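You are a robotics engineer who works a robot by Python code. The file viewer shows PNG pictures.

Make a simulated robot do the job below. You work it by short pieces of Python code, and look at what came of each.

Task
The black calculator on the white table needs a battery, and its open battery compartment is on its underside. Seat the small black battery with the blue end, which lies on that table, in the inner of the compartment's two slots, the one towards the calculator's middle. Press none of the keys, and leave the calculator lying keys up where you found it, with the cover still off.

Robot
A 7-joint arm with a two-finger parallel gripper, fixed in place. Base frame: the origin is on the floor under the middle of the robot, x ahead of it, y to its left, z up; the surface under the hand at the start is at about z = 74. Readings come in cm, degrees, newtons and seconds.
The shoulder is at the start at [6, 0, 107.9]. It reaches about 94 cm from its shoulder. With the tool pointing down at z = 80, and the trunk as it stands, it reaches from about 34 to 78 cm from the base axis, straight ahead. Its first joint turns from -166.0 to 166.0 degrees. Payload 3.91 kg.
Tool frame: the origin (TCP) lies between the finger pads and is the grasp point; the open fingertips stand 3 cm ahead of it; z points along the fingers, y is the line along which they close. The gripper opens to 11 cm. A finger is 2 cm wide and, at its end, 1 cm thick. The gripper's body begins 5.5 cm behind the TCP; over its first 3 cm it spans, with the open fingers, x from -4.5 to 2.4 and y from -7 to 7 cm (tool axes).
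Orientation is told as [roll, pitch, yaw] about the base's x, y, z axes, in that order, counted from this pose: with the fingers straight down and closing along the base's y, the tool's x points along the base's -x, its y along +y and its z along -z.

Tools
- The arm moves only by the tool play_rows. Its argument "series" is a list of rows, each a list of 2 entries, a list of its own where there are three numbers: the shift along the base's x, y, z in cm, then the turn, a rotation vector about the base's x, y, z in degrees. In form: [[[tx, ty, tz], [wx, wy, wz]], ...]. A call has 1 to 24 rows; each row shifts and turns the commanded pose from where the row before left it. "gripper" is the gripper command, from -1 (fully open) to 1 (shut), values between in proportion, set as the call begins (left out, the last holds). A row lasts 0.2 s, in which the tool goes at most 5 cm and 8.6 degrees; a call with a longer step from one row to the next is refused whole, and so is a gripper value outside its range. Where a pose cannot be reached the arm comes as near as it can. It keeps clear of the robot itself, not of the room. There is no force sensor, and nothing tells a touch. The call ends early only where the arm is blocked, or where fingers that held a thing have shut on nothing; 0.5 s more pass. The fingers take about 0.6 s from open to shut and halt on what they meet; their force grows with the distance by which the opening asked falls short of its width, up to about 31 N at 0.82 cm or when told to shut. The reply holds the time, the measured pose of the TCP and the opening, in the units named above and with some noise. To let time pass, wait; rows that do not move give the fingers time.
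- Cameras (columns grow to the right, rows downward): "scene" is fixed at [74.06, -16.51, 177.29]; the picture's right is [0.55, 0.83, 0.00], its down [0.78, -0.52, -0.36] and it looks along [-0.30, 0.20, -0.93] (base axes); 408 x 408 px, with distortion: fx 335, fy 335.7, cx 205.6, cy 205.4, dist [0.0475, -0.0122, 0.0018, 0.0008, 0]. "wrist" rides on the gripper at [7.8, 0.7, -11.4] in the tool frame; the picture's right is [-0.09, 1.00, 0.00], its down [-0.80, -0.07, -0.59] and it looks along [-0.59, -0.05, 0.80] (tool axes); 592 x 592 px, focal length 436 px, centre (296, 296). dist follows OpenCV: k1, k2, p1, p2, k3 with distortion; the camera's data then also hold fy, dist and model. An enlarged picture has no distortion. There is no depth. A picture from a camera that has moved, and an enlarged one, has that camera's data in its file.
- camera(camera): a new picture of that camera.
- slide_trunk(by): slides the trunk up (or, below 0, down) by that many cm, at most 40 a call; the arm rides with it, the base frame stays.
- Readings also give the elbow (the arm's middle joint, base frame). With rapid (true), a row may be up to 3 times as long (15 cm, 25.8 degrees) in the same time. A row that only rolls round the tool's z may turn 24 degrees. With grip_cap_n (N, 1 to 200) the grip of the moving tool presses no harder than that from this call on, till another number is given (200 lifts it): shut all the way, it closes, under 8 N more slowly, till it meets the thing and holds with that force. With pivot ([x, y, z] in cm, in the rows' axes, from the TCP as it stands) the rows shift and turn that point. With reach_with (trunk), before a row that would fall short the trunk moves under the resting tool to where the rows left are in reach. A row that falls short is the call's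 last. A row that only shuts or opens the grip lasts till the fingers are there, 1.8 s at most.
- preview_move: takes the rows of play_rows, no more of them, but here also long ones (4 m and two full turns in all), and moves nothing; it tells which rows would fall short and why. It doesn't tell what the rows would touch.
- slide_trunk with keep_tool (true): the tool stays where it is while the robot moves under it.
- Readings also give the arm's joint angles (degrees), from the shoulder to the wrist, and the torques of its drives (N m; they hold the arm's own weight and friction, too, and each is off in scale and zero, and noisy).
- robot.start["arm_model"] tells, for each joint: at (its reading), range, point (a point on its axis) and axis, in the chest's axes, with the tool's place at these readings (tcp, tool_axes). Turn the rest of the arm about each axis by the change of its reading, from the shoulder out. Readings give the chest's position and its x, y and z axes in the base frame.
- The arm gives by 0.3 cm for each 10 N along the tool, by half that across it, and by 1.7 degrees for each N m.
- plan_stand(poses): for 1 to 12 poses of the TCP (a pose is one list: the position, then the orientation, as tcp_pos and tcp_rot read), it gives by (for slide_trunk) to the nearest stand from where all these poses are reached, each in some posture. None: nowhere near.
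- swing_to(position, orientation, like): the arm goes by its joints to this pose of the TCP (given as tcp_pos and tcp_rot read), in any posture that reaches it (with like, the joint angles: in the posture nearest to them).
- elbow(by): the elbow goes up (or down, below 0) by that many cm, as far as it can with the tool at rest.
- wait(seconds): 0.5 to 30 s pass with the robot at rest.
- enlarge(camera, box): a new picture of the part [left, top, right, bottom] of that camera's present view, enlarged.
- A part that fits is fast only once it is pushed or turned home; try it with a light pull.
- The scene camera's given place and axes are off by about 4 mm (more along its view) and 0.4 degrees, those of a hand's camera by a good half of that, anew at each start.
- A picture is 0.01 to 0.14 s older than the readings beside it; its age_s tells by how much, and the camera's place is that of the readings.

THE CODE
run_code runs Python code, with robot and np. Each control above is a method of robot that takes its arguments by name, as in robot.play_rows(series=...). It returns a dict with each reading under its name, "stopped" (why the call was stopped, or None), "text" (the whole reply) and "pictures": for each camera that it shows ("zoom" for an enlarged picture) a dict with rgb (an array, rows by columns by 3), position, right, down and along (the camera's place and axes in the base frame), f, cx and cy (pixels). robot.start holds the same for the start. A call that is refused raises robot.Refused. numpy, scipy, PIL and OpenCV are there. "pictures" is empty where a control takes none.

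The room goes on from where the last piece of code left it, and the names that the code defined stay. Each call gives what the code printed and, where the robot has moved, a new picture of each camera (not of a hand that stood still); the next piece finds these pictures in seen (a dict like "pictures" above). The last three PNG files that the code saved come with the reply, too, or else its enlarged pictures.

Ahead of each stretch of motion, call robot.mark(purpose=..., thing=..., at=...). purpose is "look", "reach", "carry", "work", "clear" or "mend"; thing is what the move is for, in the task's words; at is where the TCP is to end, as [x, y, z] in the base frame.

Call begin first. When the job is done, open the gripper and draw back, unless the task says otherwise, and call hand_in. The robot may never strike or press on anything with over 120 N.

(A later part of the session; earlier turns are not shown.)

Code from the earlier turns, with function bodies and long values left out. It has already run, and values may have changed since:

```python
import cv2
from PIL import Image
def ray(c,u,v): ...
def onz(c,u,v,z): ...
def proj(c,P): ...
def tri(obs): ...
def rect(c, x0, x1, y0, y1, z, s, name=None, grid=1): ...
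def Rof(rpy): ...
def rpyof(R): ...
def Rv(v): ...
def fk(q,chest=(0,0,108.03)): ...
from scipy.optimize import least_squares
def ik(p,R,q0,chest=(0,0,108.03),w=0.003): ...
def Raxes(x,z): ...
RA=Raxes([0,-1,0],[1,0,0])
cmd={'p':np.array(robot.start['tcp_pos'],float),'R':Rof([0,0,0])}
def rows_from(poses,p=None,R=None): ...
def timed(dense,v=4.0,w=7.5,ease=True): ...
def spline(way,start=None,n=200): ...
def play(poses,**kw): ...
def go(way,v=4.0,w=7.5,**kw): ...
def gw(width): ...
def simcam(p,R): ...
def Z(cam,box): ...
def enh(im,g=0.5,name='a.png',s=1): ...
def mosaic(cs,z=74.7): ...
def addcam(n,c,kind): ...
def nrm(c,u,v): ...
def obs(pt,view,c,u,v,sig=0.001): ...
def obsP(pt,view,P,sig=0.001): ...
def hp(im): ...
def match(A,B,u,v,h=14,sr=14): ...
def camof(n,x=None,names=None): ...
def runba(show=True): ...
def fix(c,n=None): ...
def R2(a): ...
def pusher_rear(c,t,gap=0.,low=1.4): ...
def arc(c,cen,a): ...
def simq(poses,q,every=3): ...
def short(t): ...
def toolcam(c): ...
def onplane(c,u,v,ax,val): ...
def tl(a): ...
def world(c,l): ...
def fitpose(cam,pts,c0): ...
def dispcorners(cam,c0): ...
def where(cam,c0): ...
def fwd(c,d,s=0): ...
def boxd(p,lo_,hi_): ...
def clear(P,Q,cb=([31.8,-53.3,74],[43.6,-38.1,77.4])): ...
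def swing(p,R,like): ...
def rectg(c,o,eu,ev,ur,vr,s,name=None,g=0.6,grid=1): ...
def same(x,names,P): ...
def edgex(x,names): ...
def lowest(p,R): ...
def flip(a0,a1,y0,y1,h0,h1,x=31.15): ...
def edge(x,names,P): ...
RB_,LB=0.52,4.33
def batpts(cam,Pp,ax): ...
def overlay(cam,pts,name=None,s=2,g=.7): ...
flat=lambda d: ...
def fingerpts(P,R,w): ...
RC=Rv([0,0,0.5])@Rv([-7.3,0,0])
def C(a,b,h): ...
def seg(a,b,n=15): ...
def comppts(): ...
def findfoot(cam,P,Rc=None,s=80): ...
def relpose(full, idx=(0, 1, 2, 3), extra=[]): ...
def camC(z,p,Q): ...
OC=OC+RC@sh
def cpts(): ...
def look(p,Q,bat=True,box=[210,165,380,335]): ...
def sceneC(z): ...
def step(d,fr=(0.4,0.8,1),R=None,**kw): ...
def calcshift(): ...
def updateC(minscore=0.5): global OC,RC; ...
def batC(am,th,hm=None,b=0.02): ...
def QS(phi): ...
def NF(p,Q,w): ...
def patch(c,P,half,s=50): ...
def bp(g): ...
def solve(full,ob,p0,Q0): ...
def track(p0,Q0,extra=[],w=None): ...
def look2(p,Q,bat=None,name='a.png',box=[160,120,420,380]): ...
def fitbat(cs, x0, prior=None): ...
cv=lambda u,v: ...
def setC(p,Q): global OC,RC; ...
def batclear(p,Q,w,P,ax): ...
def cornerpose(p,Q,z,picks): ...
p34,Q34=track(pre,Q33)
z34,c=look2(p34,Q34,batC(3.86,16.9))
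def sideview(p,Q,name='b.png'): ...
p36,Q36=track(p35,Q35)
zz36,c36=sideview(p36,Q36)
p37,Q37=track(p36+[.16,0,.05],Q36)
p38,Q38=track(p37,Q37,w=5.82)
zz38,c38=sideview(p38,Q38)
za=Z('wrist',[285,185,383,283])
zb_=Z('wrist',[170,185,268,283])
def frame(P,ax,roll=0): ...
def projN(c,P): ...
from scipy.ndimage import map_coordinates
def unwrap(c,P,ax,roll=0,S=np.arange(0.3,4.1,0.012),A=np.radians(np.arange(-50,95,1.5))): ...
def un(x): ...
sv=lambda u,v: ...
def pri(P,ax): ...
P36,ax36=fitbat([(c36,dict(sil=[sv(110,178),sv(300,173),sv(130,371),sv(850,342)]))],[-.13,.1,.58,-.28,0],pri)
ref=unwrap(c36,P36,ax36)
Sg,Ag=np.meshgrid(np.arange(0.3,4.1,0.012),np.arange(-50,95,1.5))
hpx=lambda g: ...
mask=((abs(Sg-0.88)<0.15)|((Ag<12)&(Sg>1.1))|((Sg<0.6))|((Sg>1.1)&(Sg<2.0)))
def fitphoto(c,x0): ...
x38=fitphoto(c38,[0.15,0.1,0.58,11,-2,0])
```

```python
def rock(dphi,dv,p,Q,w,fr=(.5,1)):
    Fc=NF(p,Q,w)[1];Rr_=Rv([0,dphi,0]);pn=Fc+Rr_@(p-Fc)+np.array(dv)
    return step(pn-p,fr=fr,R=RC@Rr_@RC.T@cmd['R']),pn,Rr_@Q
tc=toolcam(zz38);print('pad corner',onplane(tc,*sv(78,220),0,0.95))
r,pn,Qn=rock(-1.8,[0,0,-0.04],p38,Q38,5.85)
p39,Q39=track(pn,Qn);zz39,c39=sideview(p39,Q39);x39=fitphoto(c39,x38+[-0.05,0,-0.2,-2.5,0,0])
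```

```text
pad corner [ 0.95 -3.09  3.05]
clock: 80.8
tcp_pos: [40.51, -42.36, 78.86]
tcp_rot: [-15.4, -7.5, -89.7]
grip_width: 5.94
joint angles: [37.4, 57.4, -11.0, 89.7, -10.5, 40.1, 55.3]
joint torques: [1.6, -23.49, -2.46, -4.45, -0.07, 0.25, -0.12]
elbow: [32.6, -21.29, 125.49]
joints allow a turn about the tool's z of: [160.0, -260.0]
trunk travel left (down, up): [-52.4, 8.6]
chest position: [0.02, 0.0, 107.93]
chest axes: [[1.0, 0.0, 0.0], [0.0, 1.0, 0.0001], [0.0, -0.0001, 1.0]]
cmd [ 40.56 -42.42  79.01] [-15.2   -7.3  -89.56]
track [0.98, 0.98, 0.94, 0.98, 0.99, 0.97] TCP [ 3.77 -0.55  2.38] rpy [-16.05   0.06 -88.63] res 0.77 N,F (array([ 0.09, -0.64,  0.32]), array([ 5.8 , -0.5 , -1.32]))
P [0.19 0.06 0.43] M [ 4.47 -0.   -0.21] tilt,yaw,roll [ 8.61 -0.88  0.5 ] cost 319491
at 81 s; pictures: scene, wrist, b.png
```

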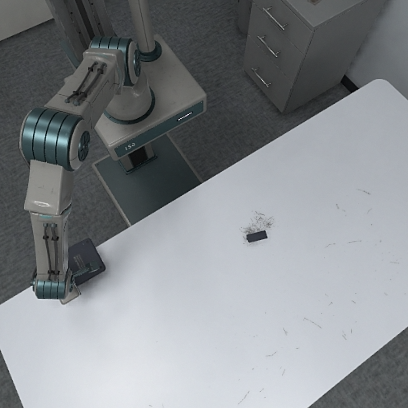

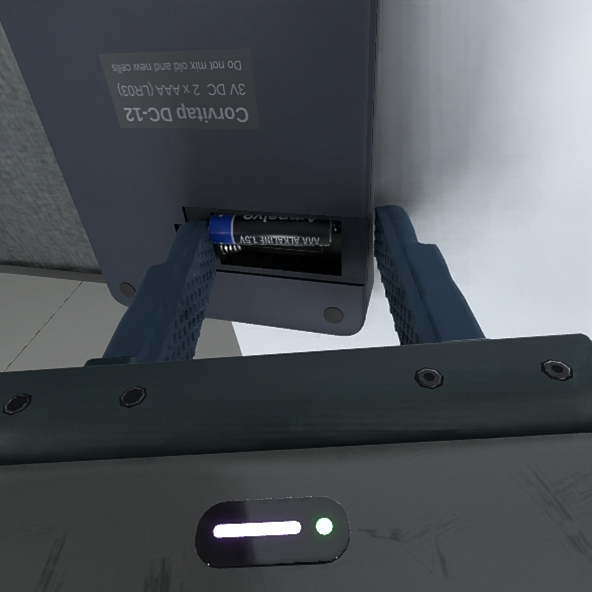

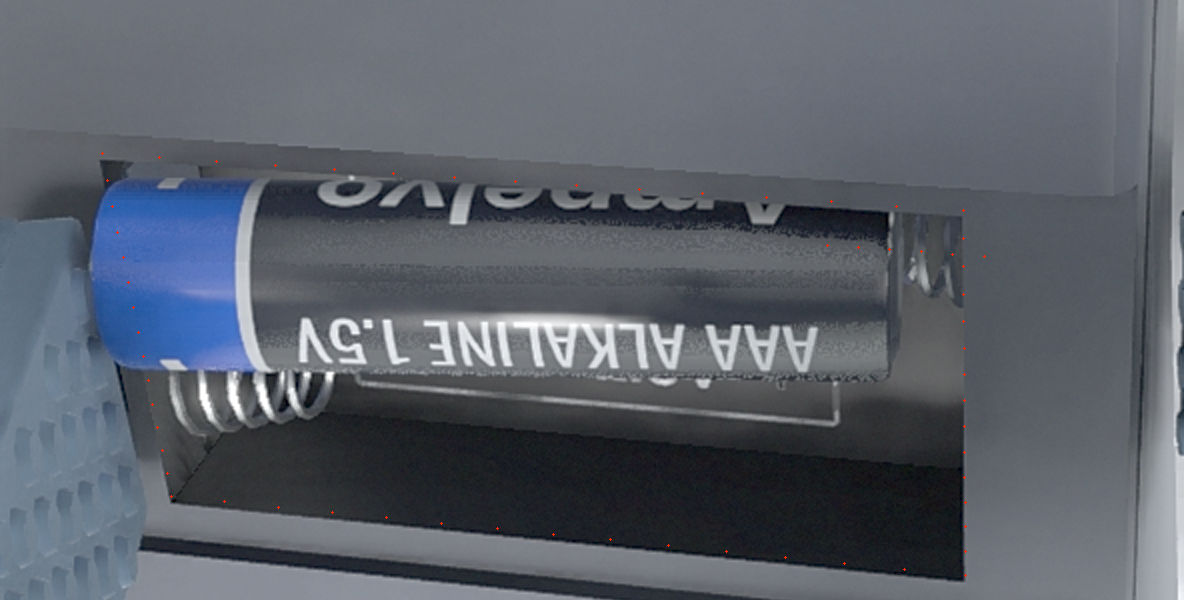

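```python
r,pn,Qn=rock(-2.2,[0,0,-0.11],p39,Q39,5.94)
p40,Q40=track(pn,Qn);zz40,c40=sideview(p40,Q40);x40=fitphoto(c40,x39+[-0.05,0,-0.28,-3.5,0,0])
```

```text
clock: 81.5
tcp_pos: [40.47, -42.58, 78.77]
tcp_rot: [-13.0, -7.2, -89.5]
grip_width: 5.95
joint angles: [38.9, 56.7, -9.8, 90.7, -9.9, 37.6, 53.9]
joint torques: [1.1, -22.22, -1.9, -4.3, -0.12, 0.27, -0.1]
elbow: [31.91, -21.83, 125.85]
joints allow a turn about the tool's z of: [170.0, -260.0]
trunk travel left (down, up): [-52.4, 8.6]
chest position: [-0.01, -0.01, 107.94]
chest axes: [[1.0, 0.0, 0.0003], [0.0, 1.0, 0.0002], [-0.0003, -0.0002, 1.0]]
cmd [ 40.41 -42.45  78.82] [-13.    -7.3  -89.56]
track [0.98, 0.97, 0.94, 0.98, 0.99, 0.97] TCP [ 3.62 -0.57  2.29] rpy [-13.62  -0.07 -88.33] res 0.72 N,F (array([ 0.03, -0.67,  0.07]), array([ 5.81, -0.51, -1.33]))
P [0.14 0.03 0.19] M [ 4.45 -0.   -0.22] tilt,yaw,roll [ 5.36 -0.46  0.48] cost 388161
at 82 s; pictures: scene, wrist, b.png
```

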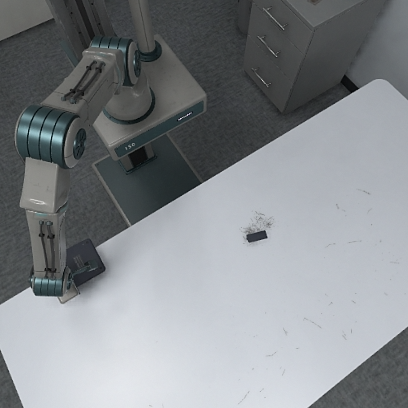

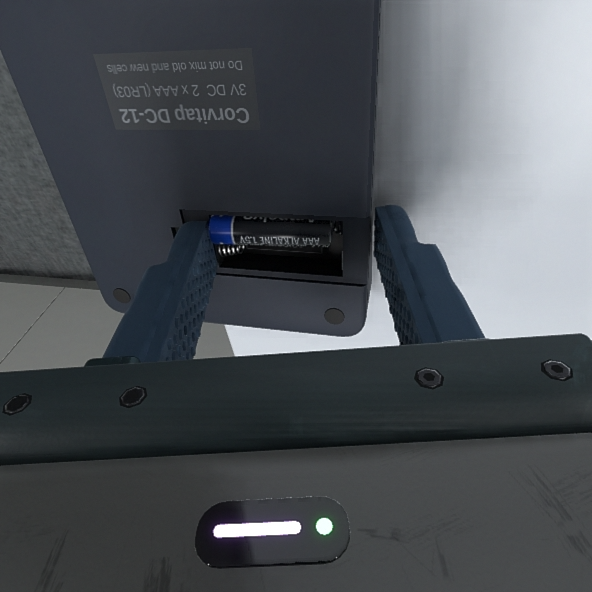

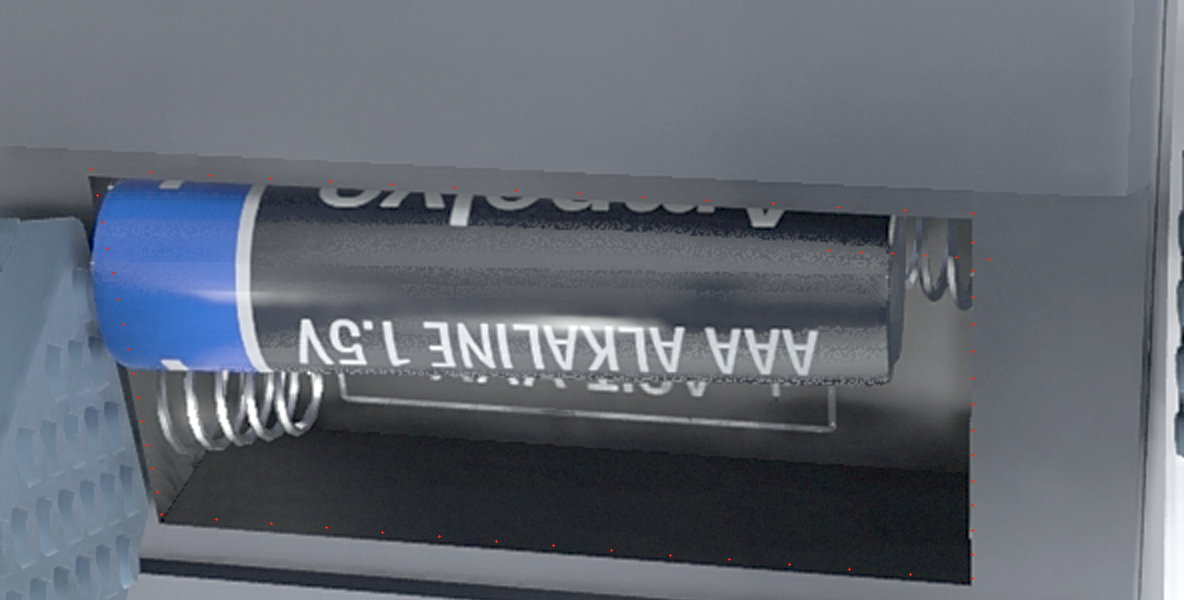

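```python
r,pn,Qn=rock(-0.3,[0,0,-0.08],p40,Q40,5.95,fr=(1,))
p41,Q41=track(pn,Qn);zz41,c41=sideview(p41,Q41);x41=fitphoto(c41,x40+[0,0,-0.05,-.7,0,0])
```

```text
clock: 82.0
tcp_pos: [40.47, -42.57, 78.76]
tcp_rot: [-13.0, -7.3, -89.5]
grip_width: 5.93
joint angles: [38.9, 56.7, -9.8, 90.8, -10.0, 37.5, 53.9]
joint torques: [1.18, -19.23, -1.96, -3.01, 0.02, 0.37, -0.09]
elbow: [31.91, -21.83, 125.85]
joints allow a turn about the tool's z of: [170.0, -260.0]
trunk travel left (down, up): [-52.4, 8.6]
chest position: [0.02, 0.02, 107.94]
chest axes: [[1.0, 0.0, 0.0001], [0.0, 1.0, -0.0001], [-0.0001, 0.0001, 1.0]]
cmd [ 40.4  -42.46  78.73] [-12.7   -7.3  -89.56]
track [0.98, 0.98, 0.94, 0.97, 0.99, 0.98] TCP [ 3.61 -0.57  2.3 ] rpy [-13.16   0.08 -88.29] res 0.90 N,F (array([ 0.04, -0.67,  0.06]), array([ 5.82, -0.5 , -1.29]))
P [0.15 0.03 0.17] M [ 4.46  0.01 -0.2 ] tilt,yaw,roll [ 5.01 -0.34  0.65] cost 408956
at 82 s; pictures: scene, wrist, b.png
```

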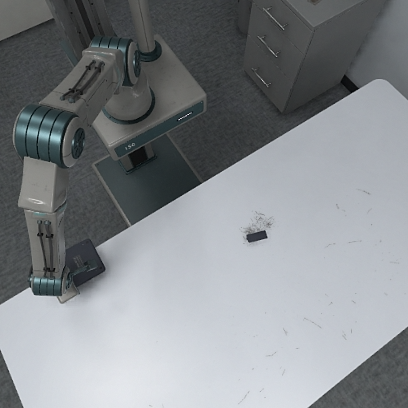

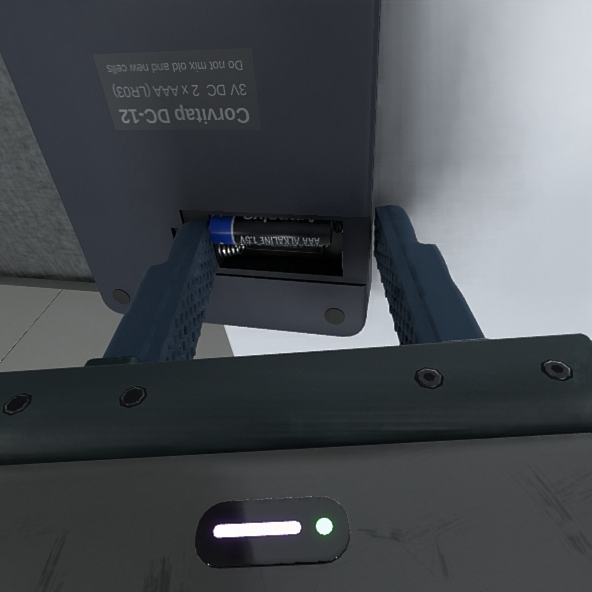

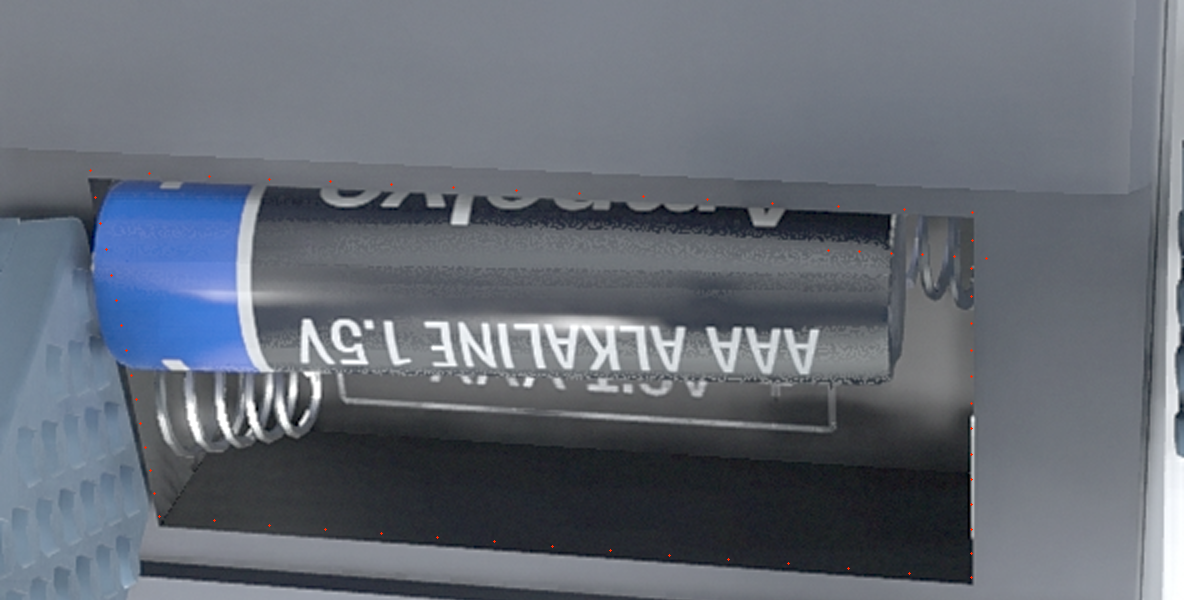

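```python
r=step([0,0,0.1],fr=(1,))
r=step([0,0,0.04],fr=(1,1),gripper=gw(6.3))
p42,Q42=track(p41,Q41);zz42,c42=sideview(p42,Q42);x42=fitphoto(c42,x41+[-0.04,0,0,0,0,0])
```

```text
clock: 82.3
tcp_pos: [40.46, -42.56, 78.77]
tcp_rot: [-13.0, -7.3, -89.5]
grip_width: 5.93
joint angles: [38.8, 56.7, -9.8, 90.8, -10.0, 37.5, 53.9]
joint torques: [1.17, -21.13, -2.17, -2.8, 0.04, 0.44, -0.13]
elbow: [31.91, -21.83, 125.85]
joints allow a turn about the tool's z of: [170.0, -260.0]
trunk travel left (down, up): [-52.4, 8.6]
chest position: [0.02, 0.01, 107.93]
chest axes: [[1.0, 0.0, 0.0], [0.0, 1.0, 0.0], [0.0, 0.0, 1.0]]
cmd [ 40.4  -42.45  78.83] [-12.7   -7.3  -89.56]
clock: 82.9
tcp_pos: [40.57, -42.37, 78.83]
tcp_rot: [-13.0, -7.3, -89.5]
grip_width: 6.33
joint angles: [38.7, 56.6, -9.9, 91.2, -10.0, 37.3, 54.0]
joint torques: [1.27, -22.96, -1.95, -4.2, -0.08, 0.23, -0.12]
elbow: [32.14, -21.67, 125.71]
joints allow a turn about the tool's z of: [170.0, -260.0]
trunk travel left (down, up): [-52.4, 8.6]
chest position: [0.03, 0.01, 107.93]
chest axes: [[1.0, 0.0, -0.0001], [0.0, 1.0, 0.0], [0.0001, 0.0, 1.0]]
cmd [ 40.4  -42.44  78.87] [-12.7   -7.3  -89.56]
track [0.98, 0.98, 0.94, 0.97, 0.99, 0.99] TCP [ 3.6  -0.42  2.29] rpy [-13.06   0.2  -88.14] res 2.18 N,F (array([-0.16, -0.53,  0.09]), array([ 6.  , -0.33, -1.34]))
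P [0.11 0.03 0.19] M [ 4.43  0.02 -0.18] tilt,yaw,roll [ 4.82 -0.15  0.62] cost 359428
at 83 s; pictures: scene, wrist, b.png
```

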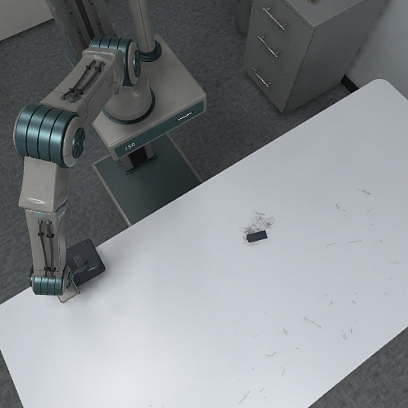

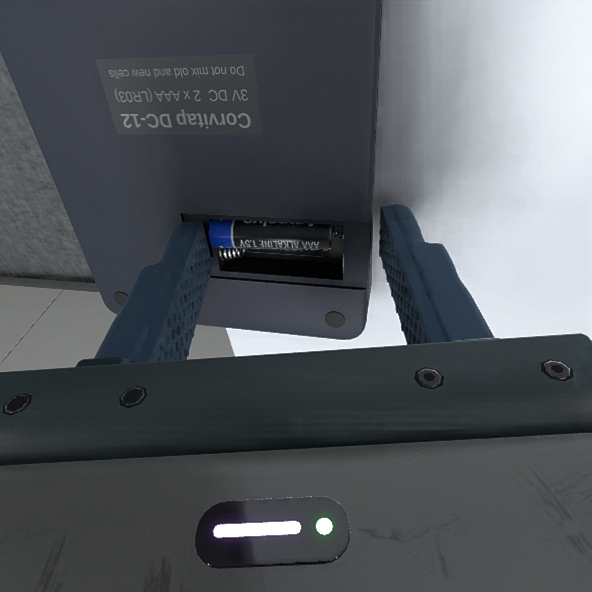

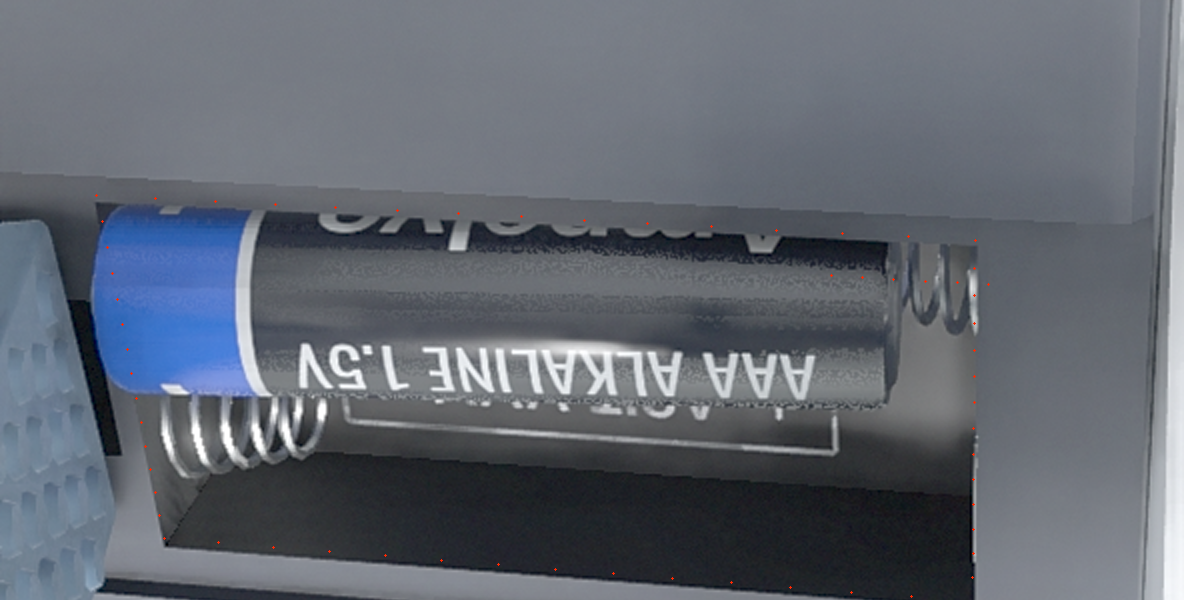

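```python
p42,Q42=track(p42,Q42);setC(p42,Q42)
def tcpN(N,phi,w): return np.array(N,float)-QS(phi)@[0,-w/2,3]
off=RC.T@(cmd['p']-OC)-p42
pt=tcpN([2.55,-0.565,0.78],2,6.33)
robot.mark(purpose='work',thing='the small black battery with the blue end',at=C(*(pt+off+[0,0,-0.8])).round(1).tolist())
way=[(C(*(tcpN([-0.2,-0.55,0.85],12,6.33)+off)),RC@QS(12)),(C(*(tcpN([0.9,-0.565,1.25],7,6.33)+off)),RC@QS(7)),(C(*(pt+off)),RC@QS(2))]
r=go(way,v=0.7,w=4)
p43,Q43=track(pt,QS(2));p43,Q43=track(p43,Q43)
def sideview(p,Q,name='b.png',box=[120,160,320,360]):
    z=Z('wrist',box);c=camC(z,p,Q);im=overlay(c,cpts(),None,g=.55);Image.fromarray(im[150:850]).save(name);return z,c
zz43,c43=sideview(p43,Q43)
```

```text
track [0.98, 0.98, 0.94, 0.97, 0.99, 0.98] TCP [ 3.58 -0.43  2.28] rpy [-13.08   0.14 -88.18] res 0.52 N,F (array([-0.18, -0.54,  0.07]), array([ 5.98, -0.34, -1.36]))
OC [ 36.91 -42.19  76.46] -1.3143671298342312
clock: 84.8
tcp_pos: [42.76, -42.33, 80.19]
tcp_rot: [-2.3, -7.5, -91.6]
grip_width: 6.33
joint angles: [43.2, 52.9, -4.9, 94.3, -6.1, 29.3, 51.0]
joint torques: [0.83, -22.87, -1.67, -4.22, 0.0, 0.06, 0.04]
elbow: [29.76, -22.29, 127.81]
joints allow a turn about the tool's z of: [170.0, -260.0]
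trunk travel left (down, up): [-52.4, 8.6]
chest position: [0.02, 0.0, 107.93]
chest axes: [[1.0, 0.0, 0.0], [0.0, 1.0, 0.0001], [0.0, -0.0001, 1.0]]
cmd [ 42.63 -42.45  80.26] [ -2.    -7.3  -91.31]
track [0.11, 0.98, 0.21, 0.97, 0.99, 0.98] TCP [ 5.89 -0.67  3.72] rpy [ -2.07   0.01 -90.06] res 0.35 N,F (array([ 2.62, -0.67,  0.84]), array([ 8.95, -0.67,  0.61]))
track [0.11, 0.98, 0.22, 0.98, 0.99, 0.98] TCP [ 5.9  -0.67  3.72] rpy [ -2.15   0.04 -90.09] res 0.36 N,F (array([ 2.63, -0.66,  0.84]), array([ 8.95, -0.67,  0.61]))
at 85 s; pictures: scene, wrist, b.png
```

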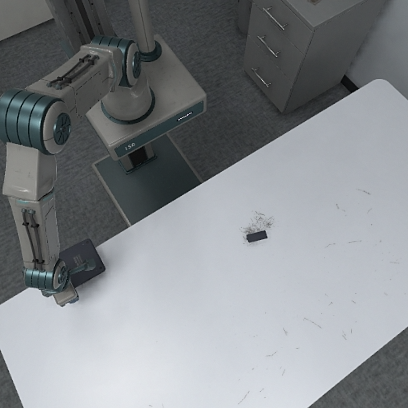

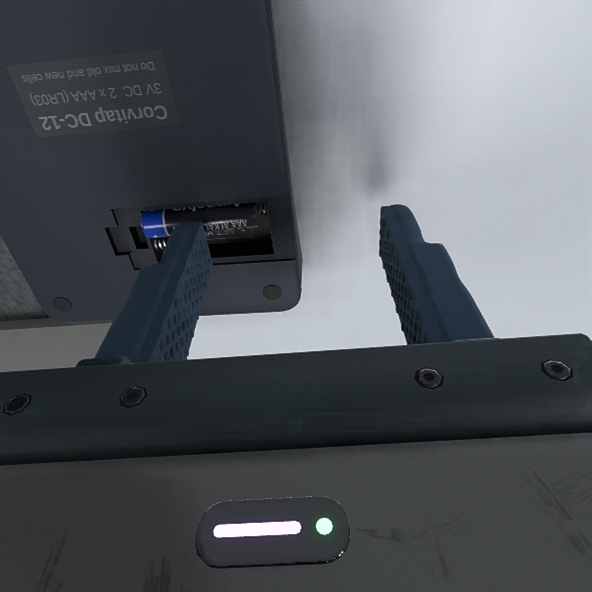

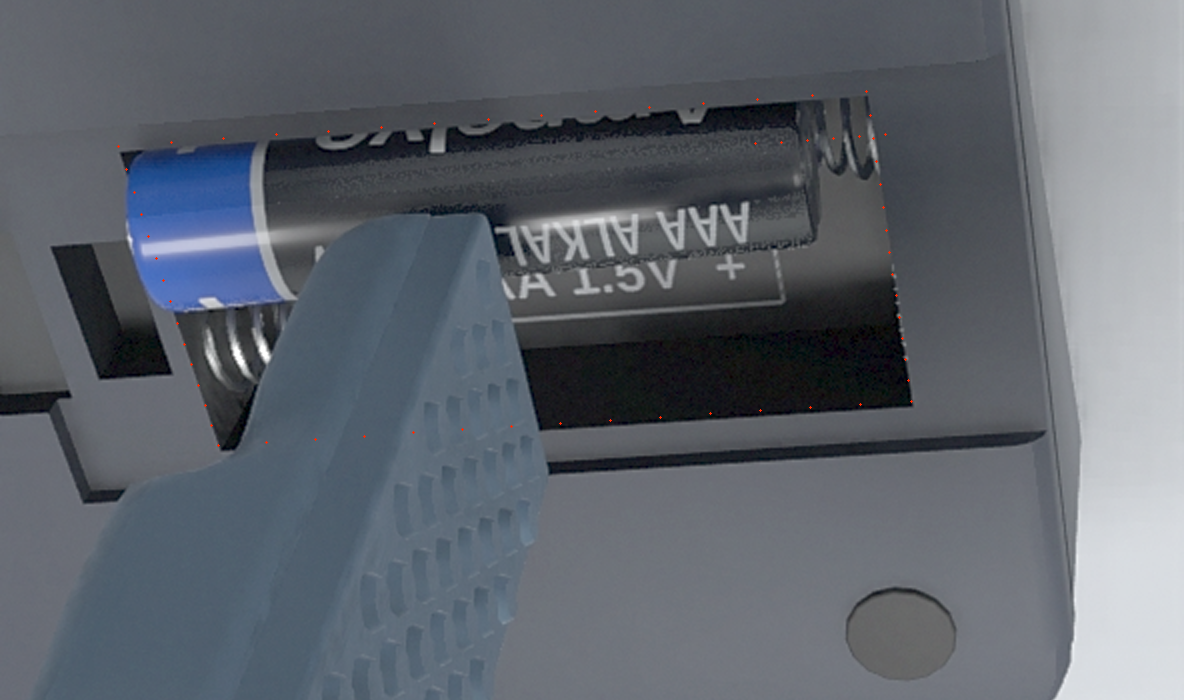

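```python
def Fz(r,r0):
    q=np.array(r['joint angles']);P,Q,_=fk(q);J=np.array([(fk(q+np.eye(7)[i]*.1)[0]-P)/np.radians(.1)/100 for i in range(7)]);dt=np.array(r['joint torques'])-r0['joint torques'];return round(float(-J[:,2]@dt/(J[:,2]@J[:,2])),1)
rfree=r
r=step([-0.03,0.07,-0.6],fr=(.35,.6,.8,1))
p44,Q44=track(p43+[0,0.07,-.6],Q43);zz44,c44=sideview(p44,Q44);print('Fz',Fz(r,rfree))
```

```text
clock: 85.7
tcp_pos: [42.69, -42.43, 79.77]
tcp_rot: [-2.4, -7.5, -91.6]
grip_width: 6.37
joint angles: [43.1, 53.4, -5.0, 94.4, -6.1, 28.8, 51.1]
joint torques: [0.6, -21.56, -1.15, -3.83, 0.12, 0.05, -0.06]
elbow: [29.69, -22.74, 127.41]
joints allow a turn about the tool's z of: [170.0, -260.0]
trunk travel left (down, up): [-52.4, 8.6]
chest position: [0.02, 0.01, 107.94]
chest axes: [[1.0, 0.0, 0.0], [0.0, 1.0, 0.0001], [0.0, -0.0001, 1.0]]
cmd [ 42.6  -42.46  79.66] [ -2.    -7.3  -91.31]
track [0.11, 0.98, 0.23, 0.96, 0.99, 0.99] TCP [ 5.78 -0.5   3.34] rpy [ -2.28   0.02 -90.09] res 1.05 N,F (array([ 2.48, -0.49,  0.47]), array([ 8.85, -0.5 ,  0.22]))
Fz 2.3
at 86 s; pictures: scene, wrist, b.png
```

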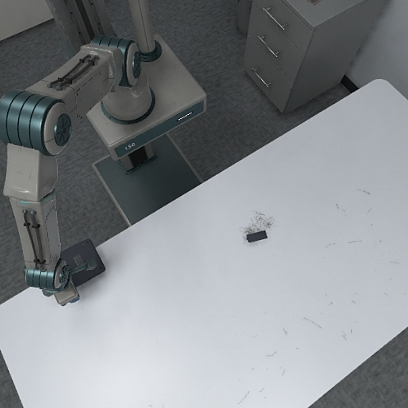

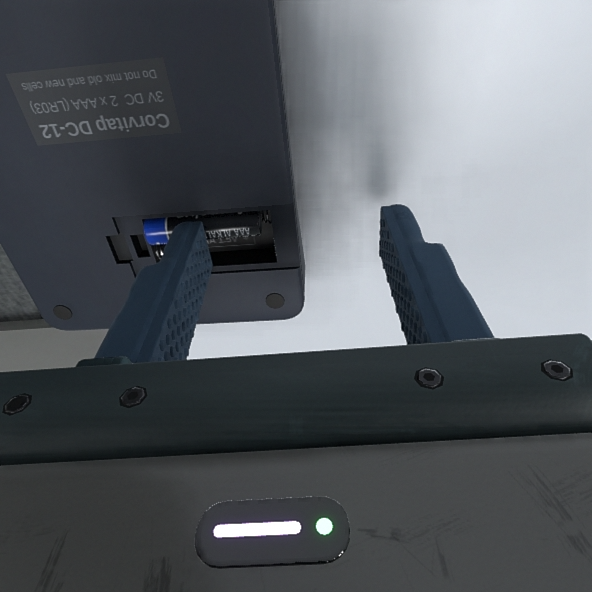

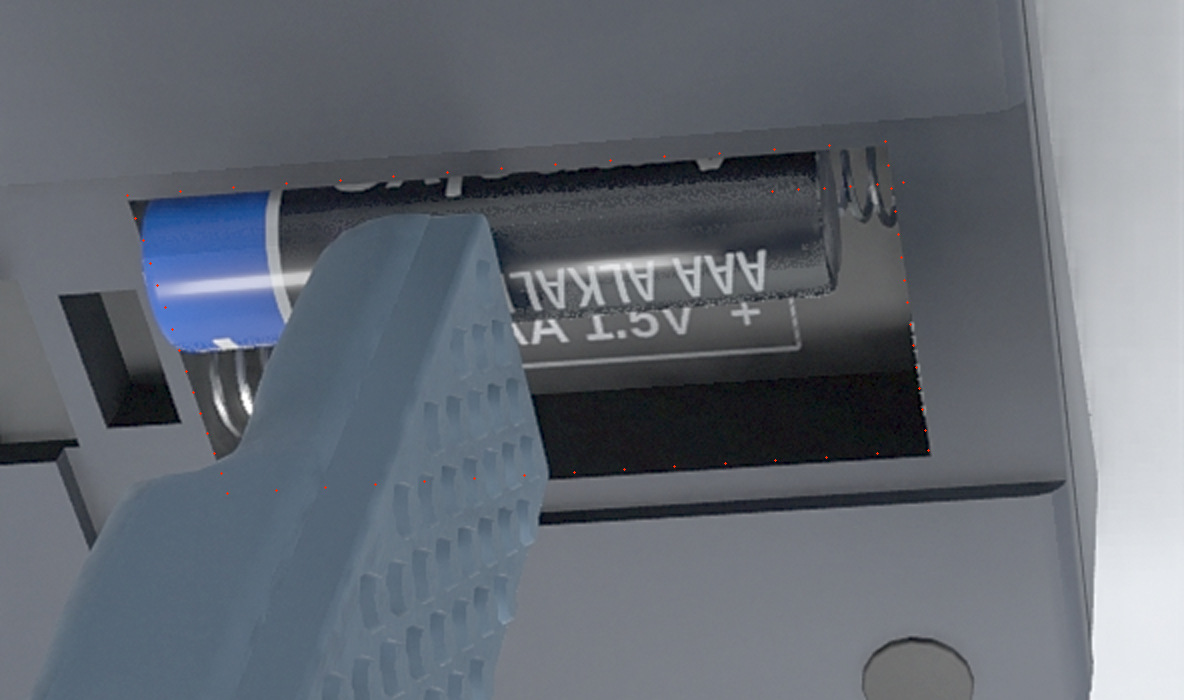

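```python
r=step([0,-0.03,-0.3],fr=(.5,1))
p45,Q45=track(p44+[0,0,-.3],Q44);zz45,c45=sideview(p45,Q45);print('Fz',Fz(r,rfree))
mask=((abs(Sg-0.88)<0.15)|((Ag<12)&(Ag>-40)&(Sg>2.7))|(Sg<0.6))&(Ag<70)
x45=fitphoto(c45,[0.15,0.02,-0.3,1,0,0.5])
```

```text
clock: 86.6
tcp_pos: [42.73, -42.39, 79.35]
tcp_rot: [-2.3, -7.5, -91.6]
grip_width: 6.35
joint angles: [43.2, 53.8, -4.9, 94.0, -6.1, 28.7, 51.0]
joint torques: [1.36, -20.34, -1.74, -4.06, 0.0, 0.0, -0.03]
elbow: [29.91, -22.76, 127.36]
joints allow a turn about the tool's z of: [170.0, -260.0]
trunk travel left (down, up): [-52.4, 8.6]
chest position: [0.02, 0.01, 107.93]
chest axes: [[1.0, 0.0001, 0.0], [-0.0001, 1.0, 0.0], [0.0, 0.0, 1.0]]
cmd [ 42.6  -42.53  79.37] [ -2.    -7.3  -91.31]
track [0.07, 0.98, 0.2, 0.98, 1.0, 0.99] TCP [ 5.76 -0.57  2.98] rpy [ -2.29  -0.11 -90.25] res 0.24 N,F (array([ 2.47, -0.56,  0.11]), array([ 8.81, -0.59, -0.14]))
Fz 3.9
P [ 0.07 -0.02 -0.45] M [ 4.4  -0.05 -0.52] tilt,yaw,roll [ 0.9  -0.33  4.56] cost 508914
at 87 s; pictures: scene, wrist, b.png
```

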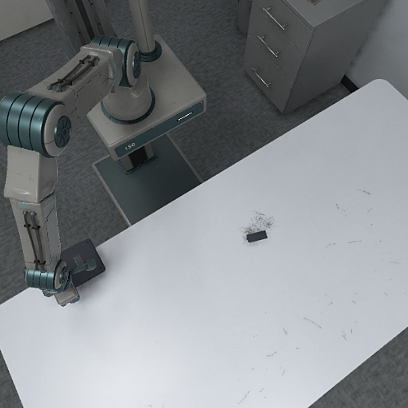

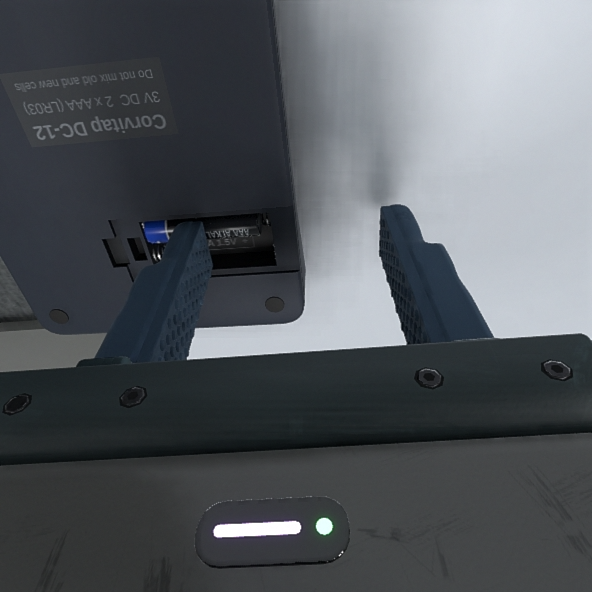

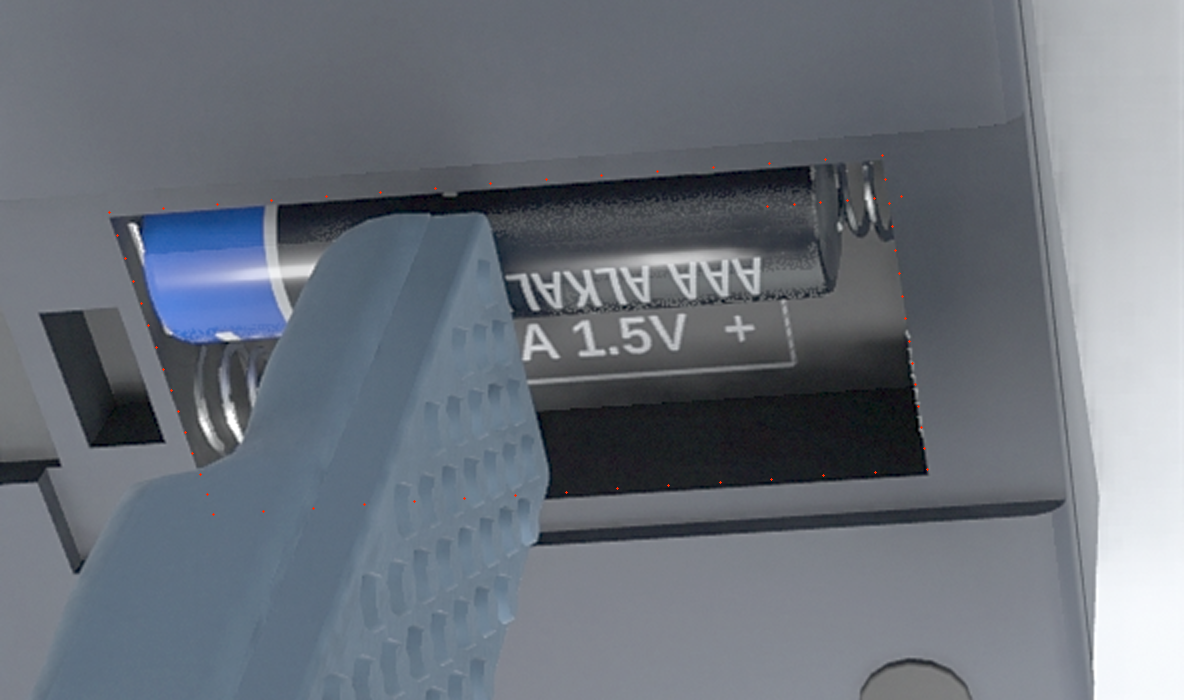

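```python
r=step([0,0,-0.17],fr=(.6,1))
p46,Q46=track(p45+[0,0,-.15],Q45);zz46,c46=sideview(p46,Q46);print('Fz',Fz(r,rfree))
x46=fitphoto(c46,[0.1,0.0,-0.58,0,0,4])
```

```text
clock: 87.2
tcp_pos: [42.76, -42.73, 79.3]
tcp_rot: [-2.4, -7.4, -91.6]
grip_width: 6.35
joint angles: [43.3, 54.2, -4.9, 93.7, -6.1, 28.8, 51.0]
joint torques: [1.23, -22.14, -1.35, -4.21, 0.06, -0.01, -0.08]
elbow: [29.72, -22.68, 127.16]
joints allow a turn about the tool's z of: [170.0, -260.0]
trunk travel left (down, up): [-52.4, 8.6]
chest position: [0.02, 0.01, 107.93]
chest axes: [[1.0, 0.0001, 0.0], [-0.0001, 1.0, 0.0], [0.0, 0.0, 1.0]]
cmd [ 42.6  -42.55  79.2 ] [ -2.    -7.3  -91.31]
track [0.07, 0.98, 0.19, 0.96, 0.99, 0.98] TCP [ 5.76 -0.6   2.83] rpy [ -2.38  -0.12 -90.27] res 0.31 N,F (array([ 2.46, -0.59, -0.03]), array([ 8.8 , -0.63, -0.3 ]))
Fz 1.2
P [ 0.06 -0.02 -0.62] M [ 4.39 -0.04 -0.7 ] tilt,yaw,roll [ 1.   -0.27  4.08] cost 636732
at 87 s; pictures: scene, wrist, b.png
```

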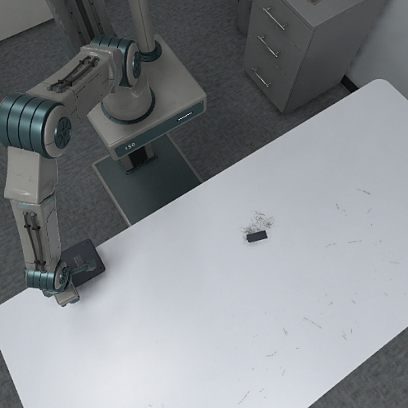

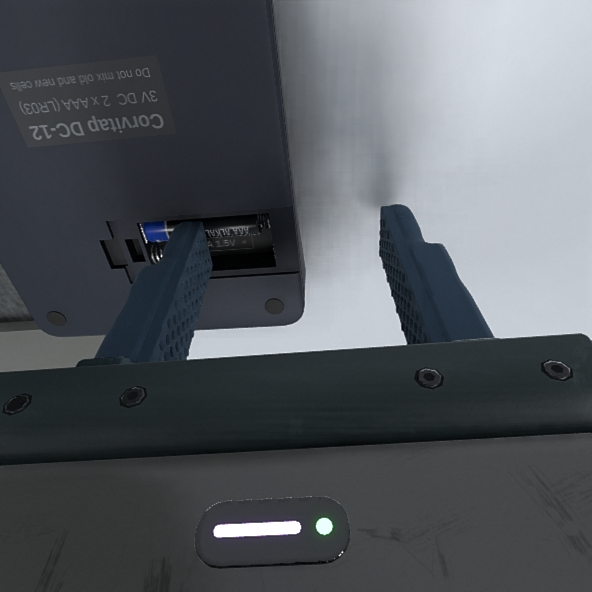

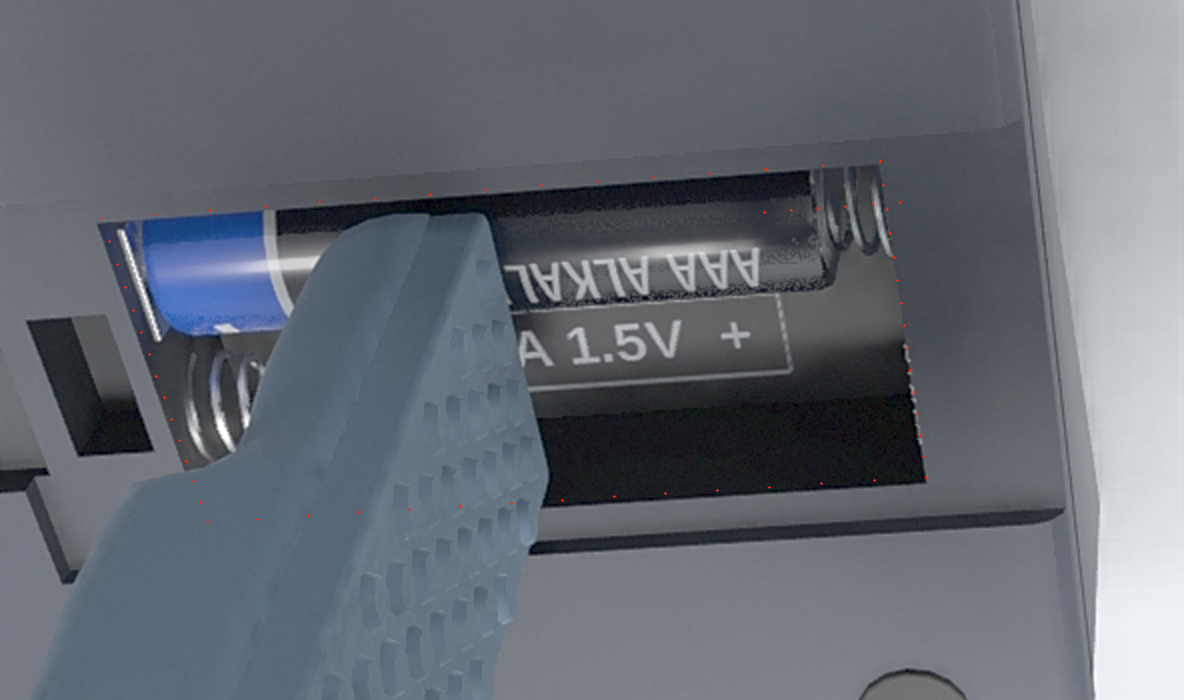

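```python
r=step([0,0.02,-0.11],fr=(1,))
p47,Q47=track(p46+[0,0,-.05],Q46);zz47,c47=sideview(p47,Q47);print('Fz',Fz(r,rfree))
x47=fitphoto(c47,x46)
```

```text
clock: 89.7
tcp_pos: [42.75, -42.73, 79.3]
tcp_rot: [-2.3, -7.5, -91.6]
grip_width: 6.32
joint angles: [43.2, 54.1, -5.0, 93.8, -6.1, 28.6, 50.9]
joint torques: [0.45, -20.7, -1.58, -3.06, 0.0, 0.35, -0.03]
elbow: [29.72, -22.84, 127.16]
joints allow a turn about the tool's z of: [170.0, -260.0]
trunk travel left (down, up): [-52.4, 8.6]
chest position: [0.02, 0.01, 107.94]
chest axes: [[1.0, 0.0, 0.0], [0.0, 1.0, 0.0], [0.0, 0.0, 1.0]]
cmd [ 42.6  -42.54  79.09] [ -2.    -7.3  -91.31]
track [0.07, 0.98, 0.19, 0.97, 0.99, 0.98] TCP [ 5.75 -0.66  2.76] rpy [ -2.38  -0.24 -90.31] res 0.33 N,F (array([ 2.47, -0.66, -0.1 ]), array([ 8.78, -0.69, -0.36]))
Fz 4.0
P [ 0.06 -0.06 -0.68] M [ 4.39 -0.08 -0.74] tilt,yaw,roll [ 0.78 -0.24  5.06] cost 643972
at 90 s; pictures: scene, wrist, b.png
```

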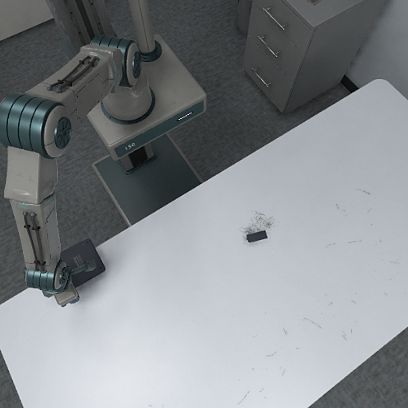

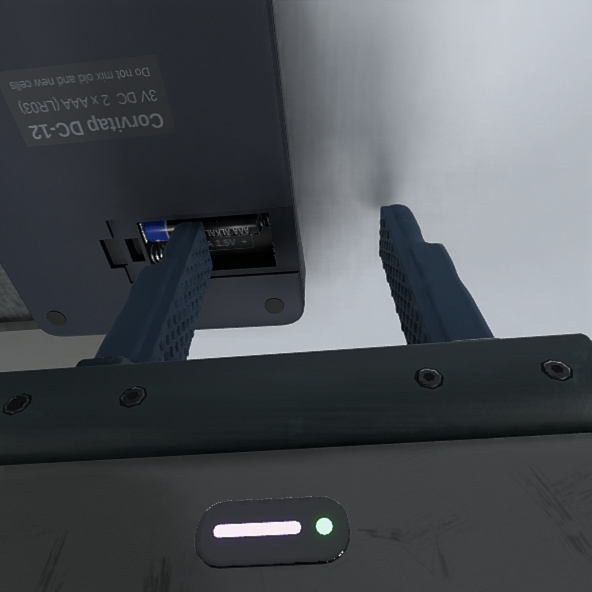

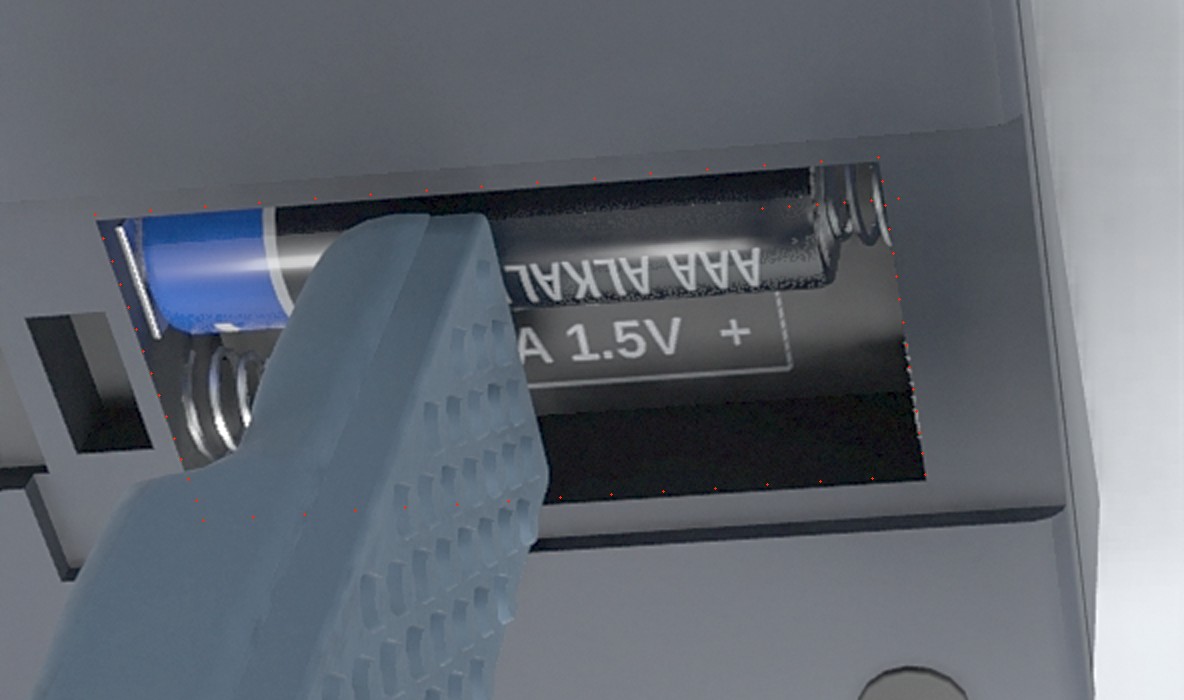

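```python
robot.mark(purpose='clear',thing='the small black battery with the blue end',at=C(3.0,-0.6,6.5).round(1).tolist())
pc=RC.T@(cmd['p']-OC)
r=go([(C(*(pc+[0,0,1.5])),cmd['R']),(C(3.0,-0.8,6.6),RC@QS(-1))],v=1.5)
p48,Q48=track(np.array([3.1,-0.8,6.6]),QS(-1));p48,Q48=track(p48,Q48)
zz48,c48=sideview(p48,Q48,box=[200,110,360,270])
mask=((abs(Sg-0.88)<0.15)|((Ag<12)&(Ag>-40)&(Sg>1.1))|(Sg<0.6))&(Ag<55)
x48=fitphoto(c48,x46)
```

```text
clock: 91.2
tcp_pos: [39.88, -42.25, 83.2]
tcp_rot: [0.7, -7.1, -91.4]
grip_width: 6.33
joint angles: [48.4, 46.7, -1.4, 101.2, -7.4, 26.4, 48.4]
joint torques: [0.75, -20.57, -0.9, -4.33, 0.01, 0.17, -0.03]
elbow: [25.65, -22.67, 131.26]
joints allow a turn about the tool's z of: [180.0, -260.0]
trunk travel left (down, up): [-52.4, 8.6]
chest position: [0.03, 0.0, 107.91]
chest axes: [[1.0, -0.0001, -0.0001], [0.0001, 1.0, 0.0001], [0.0001, -0.0001, 1.0]]
cmd [ 39.91 -42.21  83.11] [  1.    -7.3  -91.31]
track [0.96, 0.96, 0.94, 0.96, 0.9, 0.98] TCP [ 3.   -0.8   6.76] rpy [  0.8    0.32 -89.98] res 0.59 N,F (array([-0.12, -0.79,  3.71]), array([ 6.21, -0.79,  3.8 ]))
track [0.97, 0.96, 0.94, 0.96, 0.9, 0.97] TCP [ 3.01 -0.82  6.76] rpy [  0.74   0.47 -90.01] res 0.53 N,F (array([-0.11, -0.79,  3.72]), array([ 6.21, -0.8 ,  3.81]))
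P [ 0.11 -0.03 -0.62] M [ 4.44  0.01 -0.53] tilt,yaw,roll [-1.26  0.6  -0.06] cost 750347
at 91 s; pictures: scene, wrist, b.png
```

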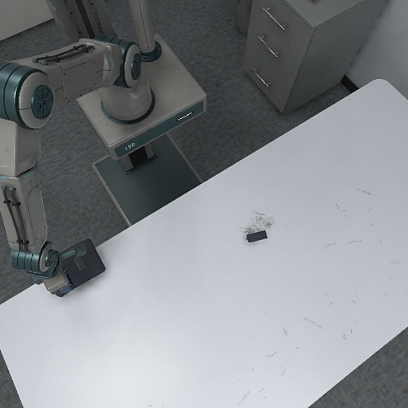

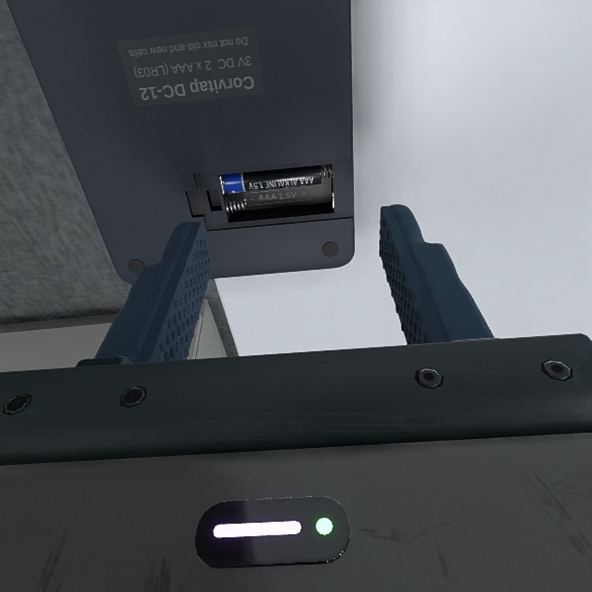

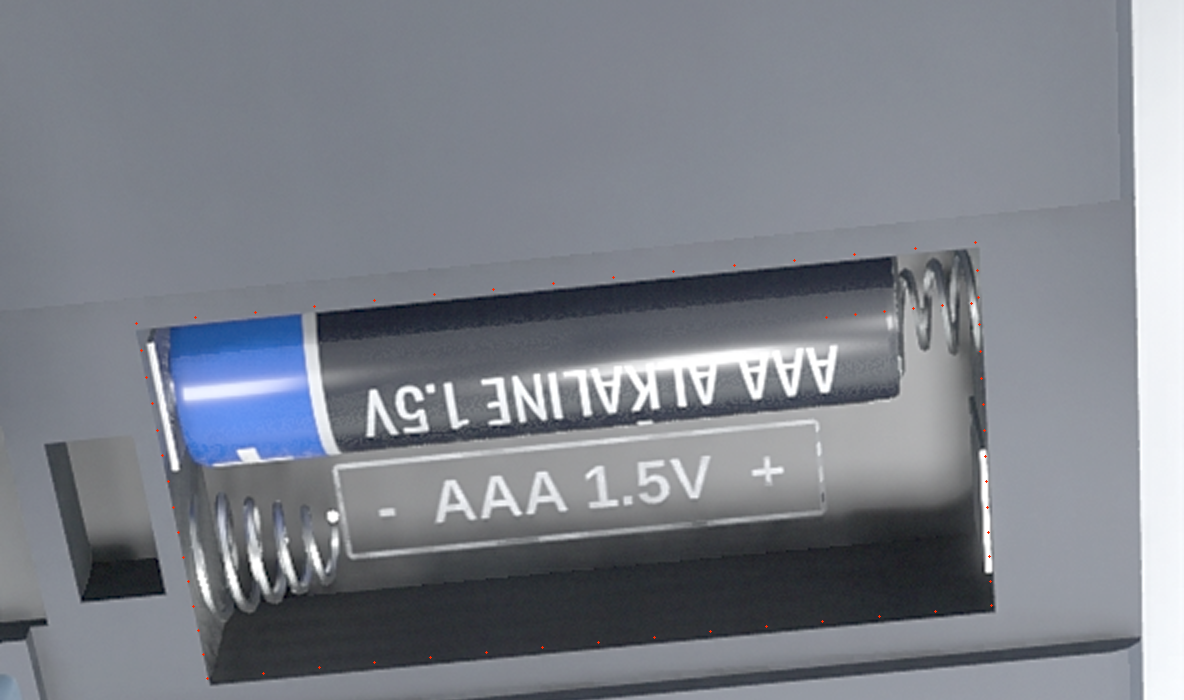

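```python
CB=([30.8,-47.2,74],[43.0,-31.3,77.3])
YAWC=-1.3-0.5
RD2=Rv([0,0,-1.3])@Rv([172.75,0,0])@RA
q0=np.array(r['joint angles']);best=[]
for S_,ty in [([27,-44,85],-15),([26,-44.5,84],-20),([25,-45,83],-20),([26,-44.5,86],-25)]:
    Rl=Rv([0,ty,0])@cmd['R'];q1=q0
    for p,Q in timed(spline([(S_,Rl)])):q1,e=ik(p,Q,q1)
    for tgt in ([24,-46,77.5],[23.5,-46,80]):
        q2,e=ik(np.array(tgt),RD2,np.array([96,80,7,93,-95,-83,90.]))
        print(S_,ty,q1.round(),tgt,q2.round(),round(min(clear(*fk(q1+(q2-q1)*a)[:2],CB) for a in np.linspace(0,1,21)),1))
```

```text
[27, -44, 85] -15 [ 87.  41.  21. 118.  -7.  11.  27.] [24, -46, 77.5] [ 98.  79.   6.  95. -96. -85.  89.] 3.6
[27, -44, 85] -15 [ 87.  41.  21. 118.  -7.  11.  27.] [23.5, -46, 80] [ 99.  75.   6.  98. -97. -85.  90.] 3.8
[26, -44.5, 84] -20 [ 97.  45.  29. 118.  -9.   8.  24.] [24, -46, 77.5] [ 98.  79.   6.  95. -96. -85.  89.] 3.7
[26, -44.5, 84] -20 [ 97.  45.  29. 118.  -9.   8.  24.] [23.5, -46, 80] [ 99.  75.   6.  98. -97. -85.  90.] 3.9
[25, -45, 83] -20 [ 98.  47.  29. 118. -10.   8.  23.] [24, -46, 77.5] [ 98.  79.   6.  95. -96. -85.  89.] 3.7
[25, -45, 83] -20 [ 98.  47.  29. 118. -10.   8.  23.] [23.5, -46, 80] [ 99.  75.   6.  98. -97. -85.  90.] 3.9
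[26, -44.5, 86] -25 [105.  45.  37. 119.  -8.   9.  20.] [24, -46, 77.5] [ 98.  79.   6.  95. -96. -85.  89.] 3.7
[26, -44.5, 86] -25 [105.  45.  37. 119.  -8.   9.  20.] [23.5, -46, 80] [ 99.  75.   6.  98. -97. -85.  90.] 4.0
at 91 s; pictures: none, as the robot has not moved
```

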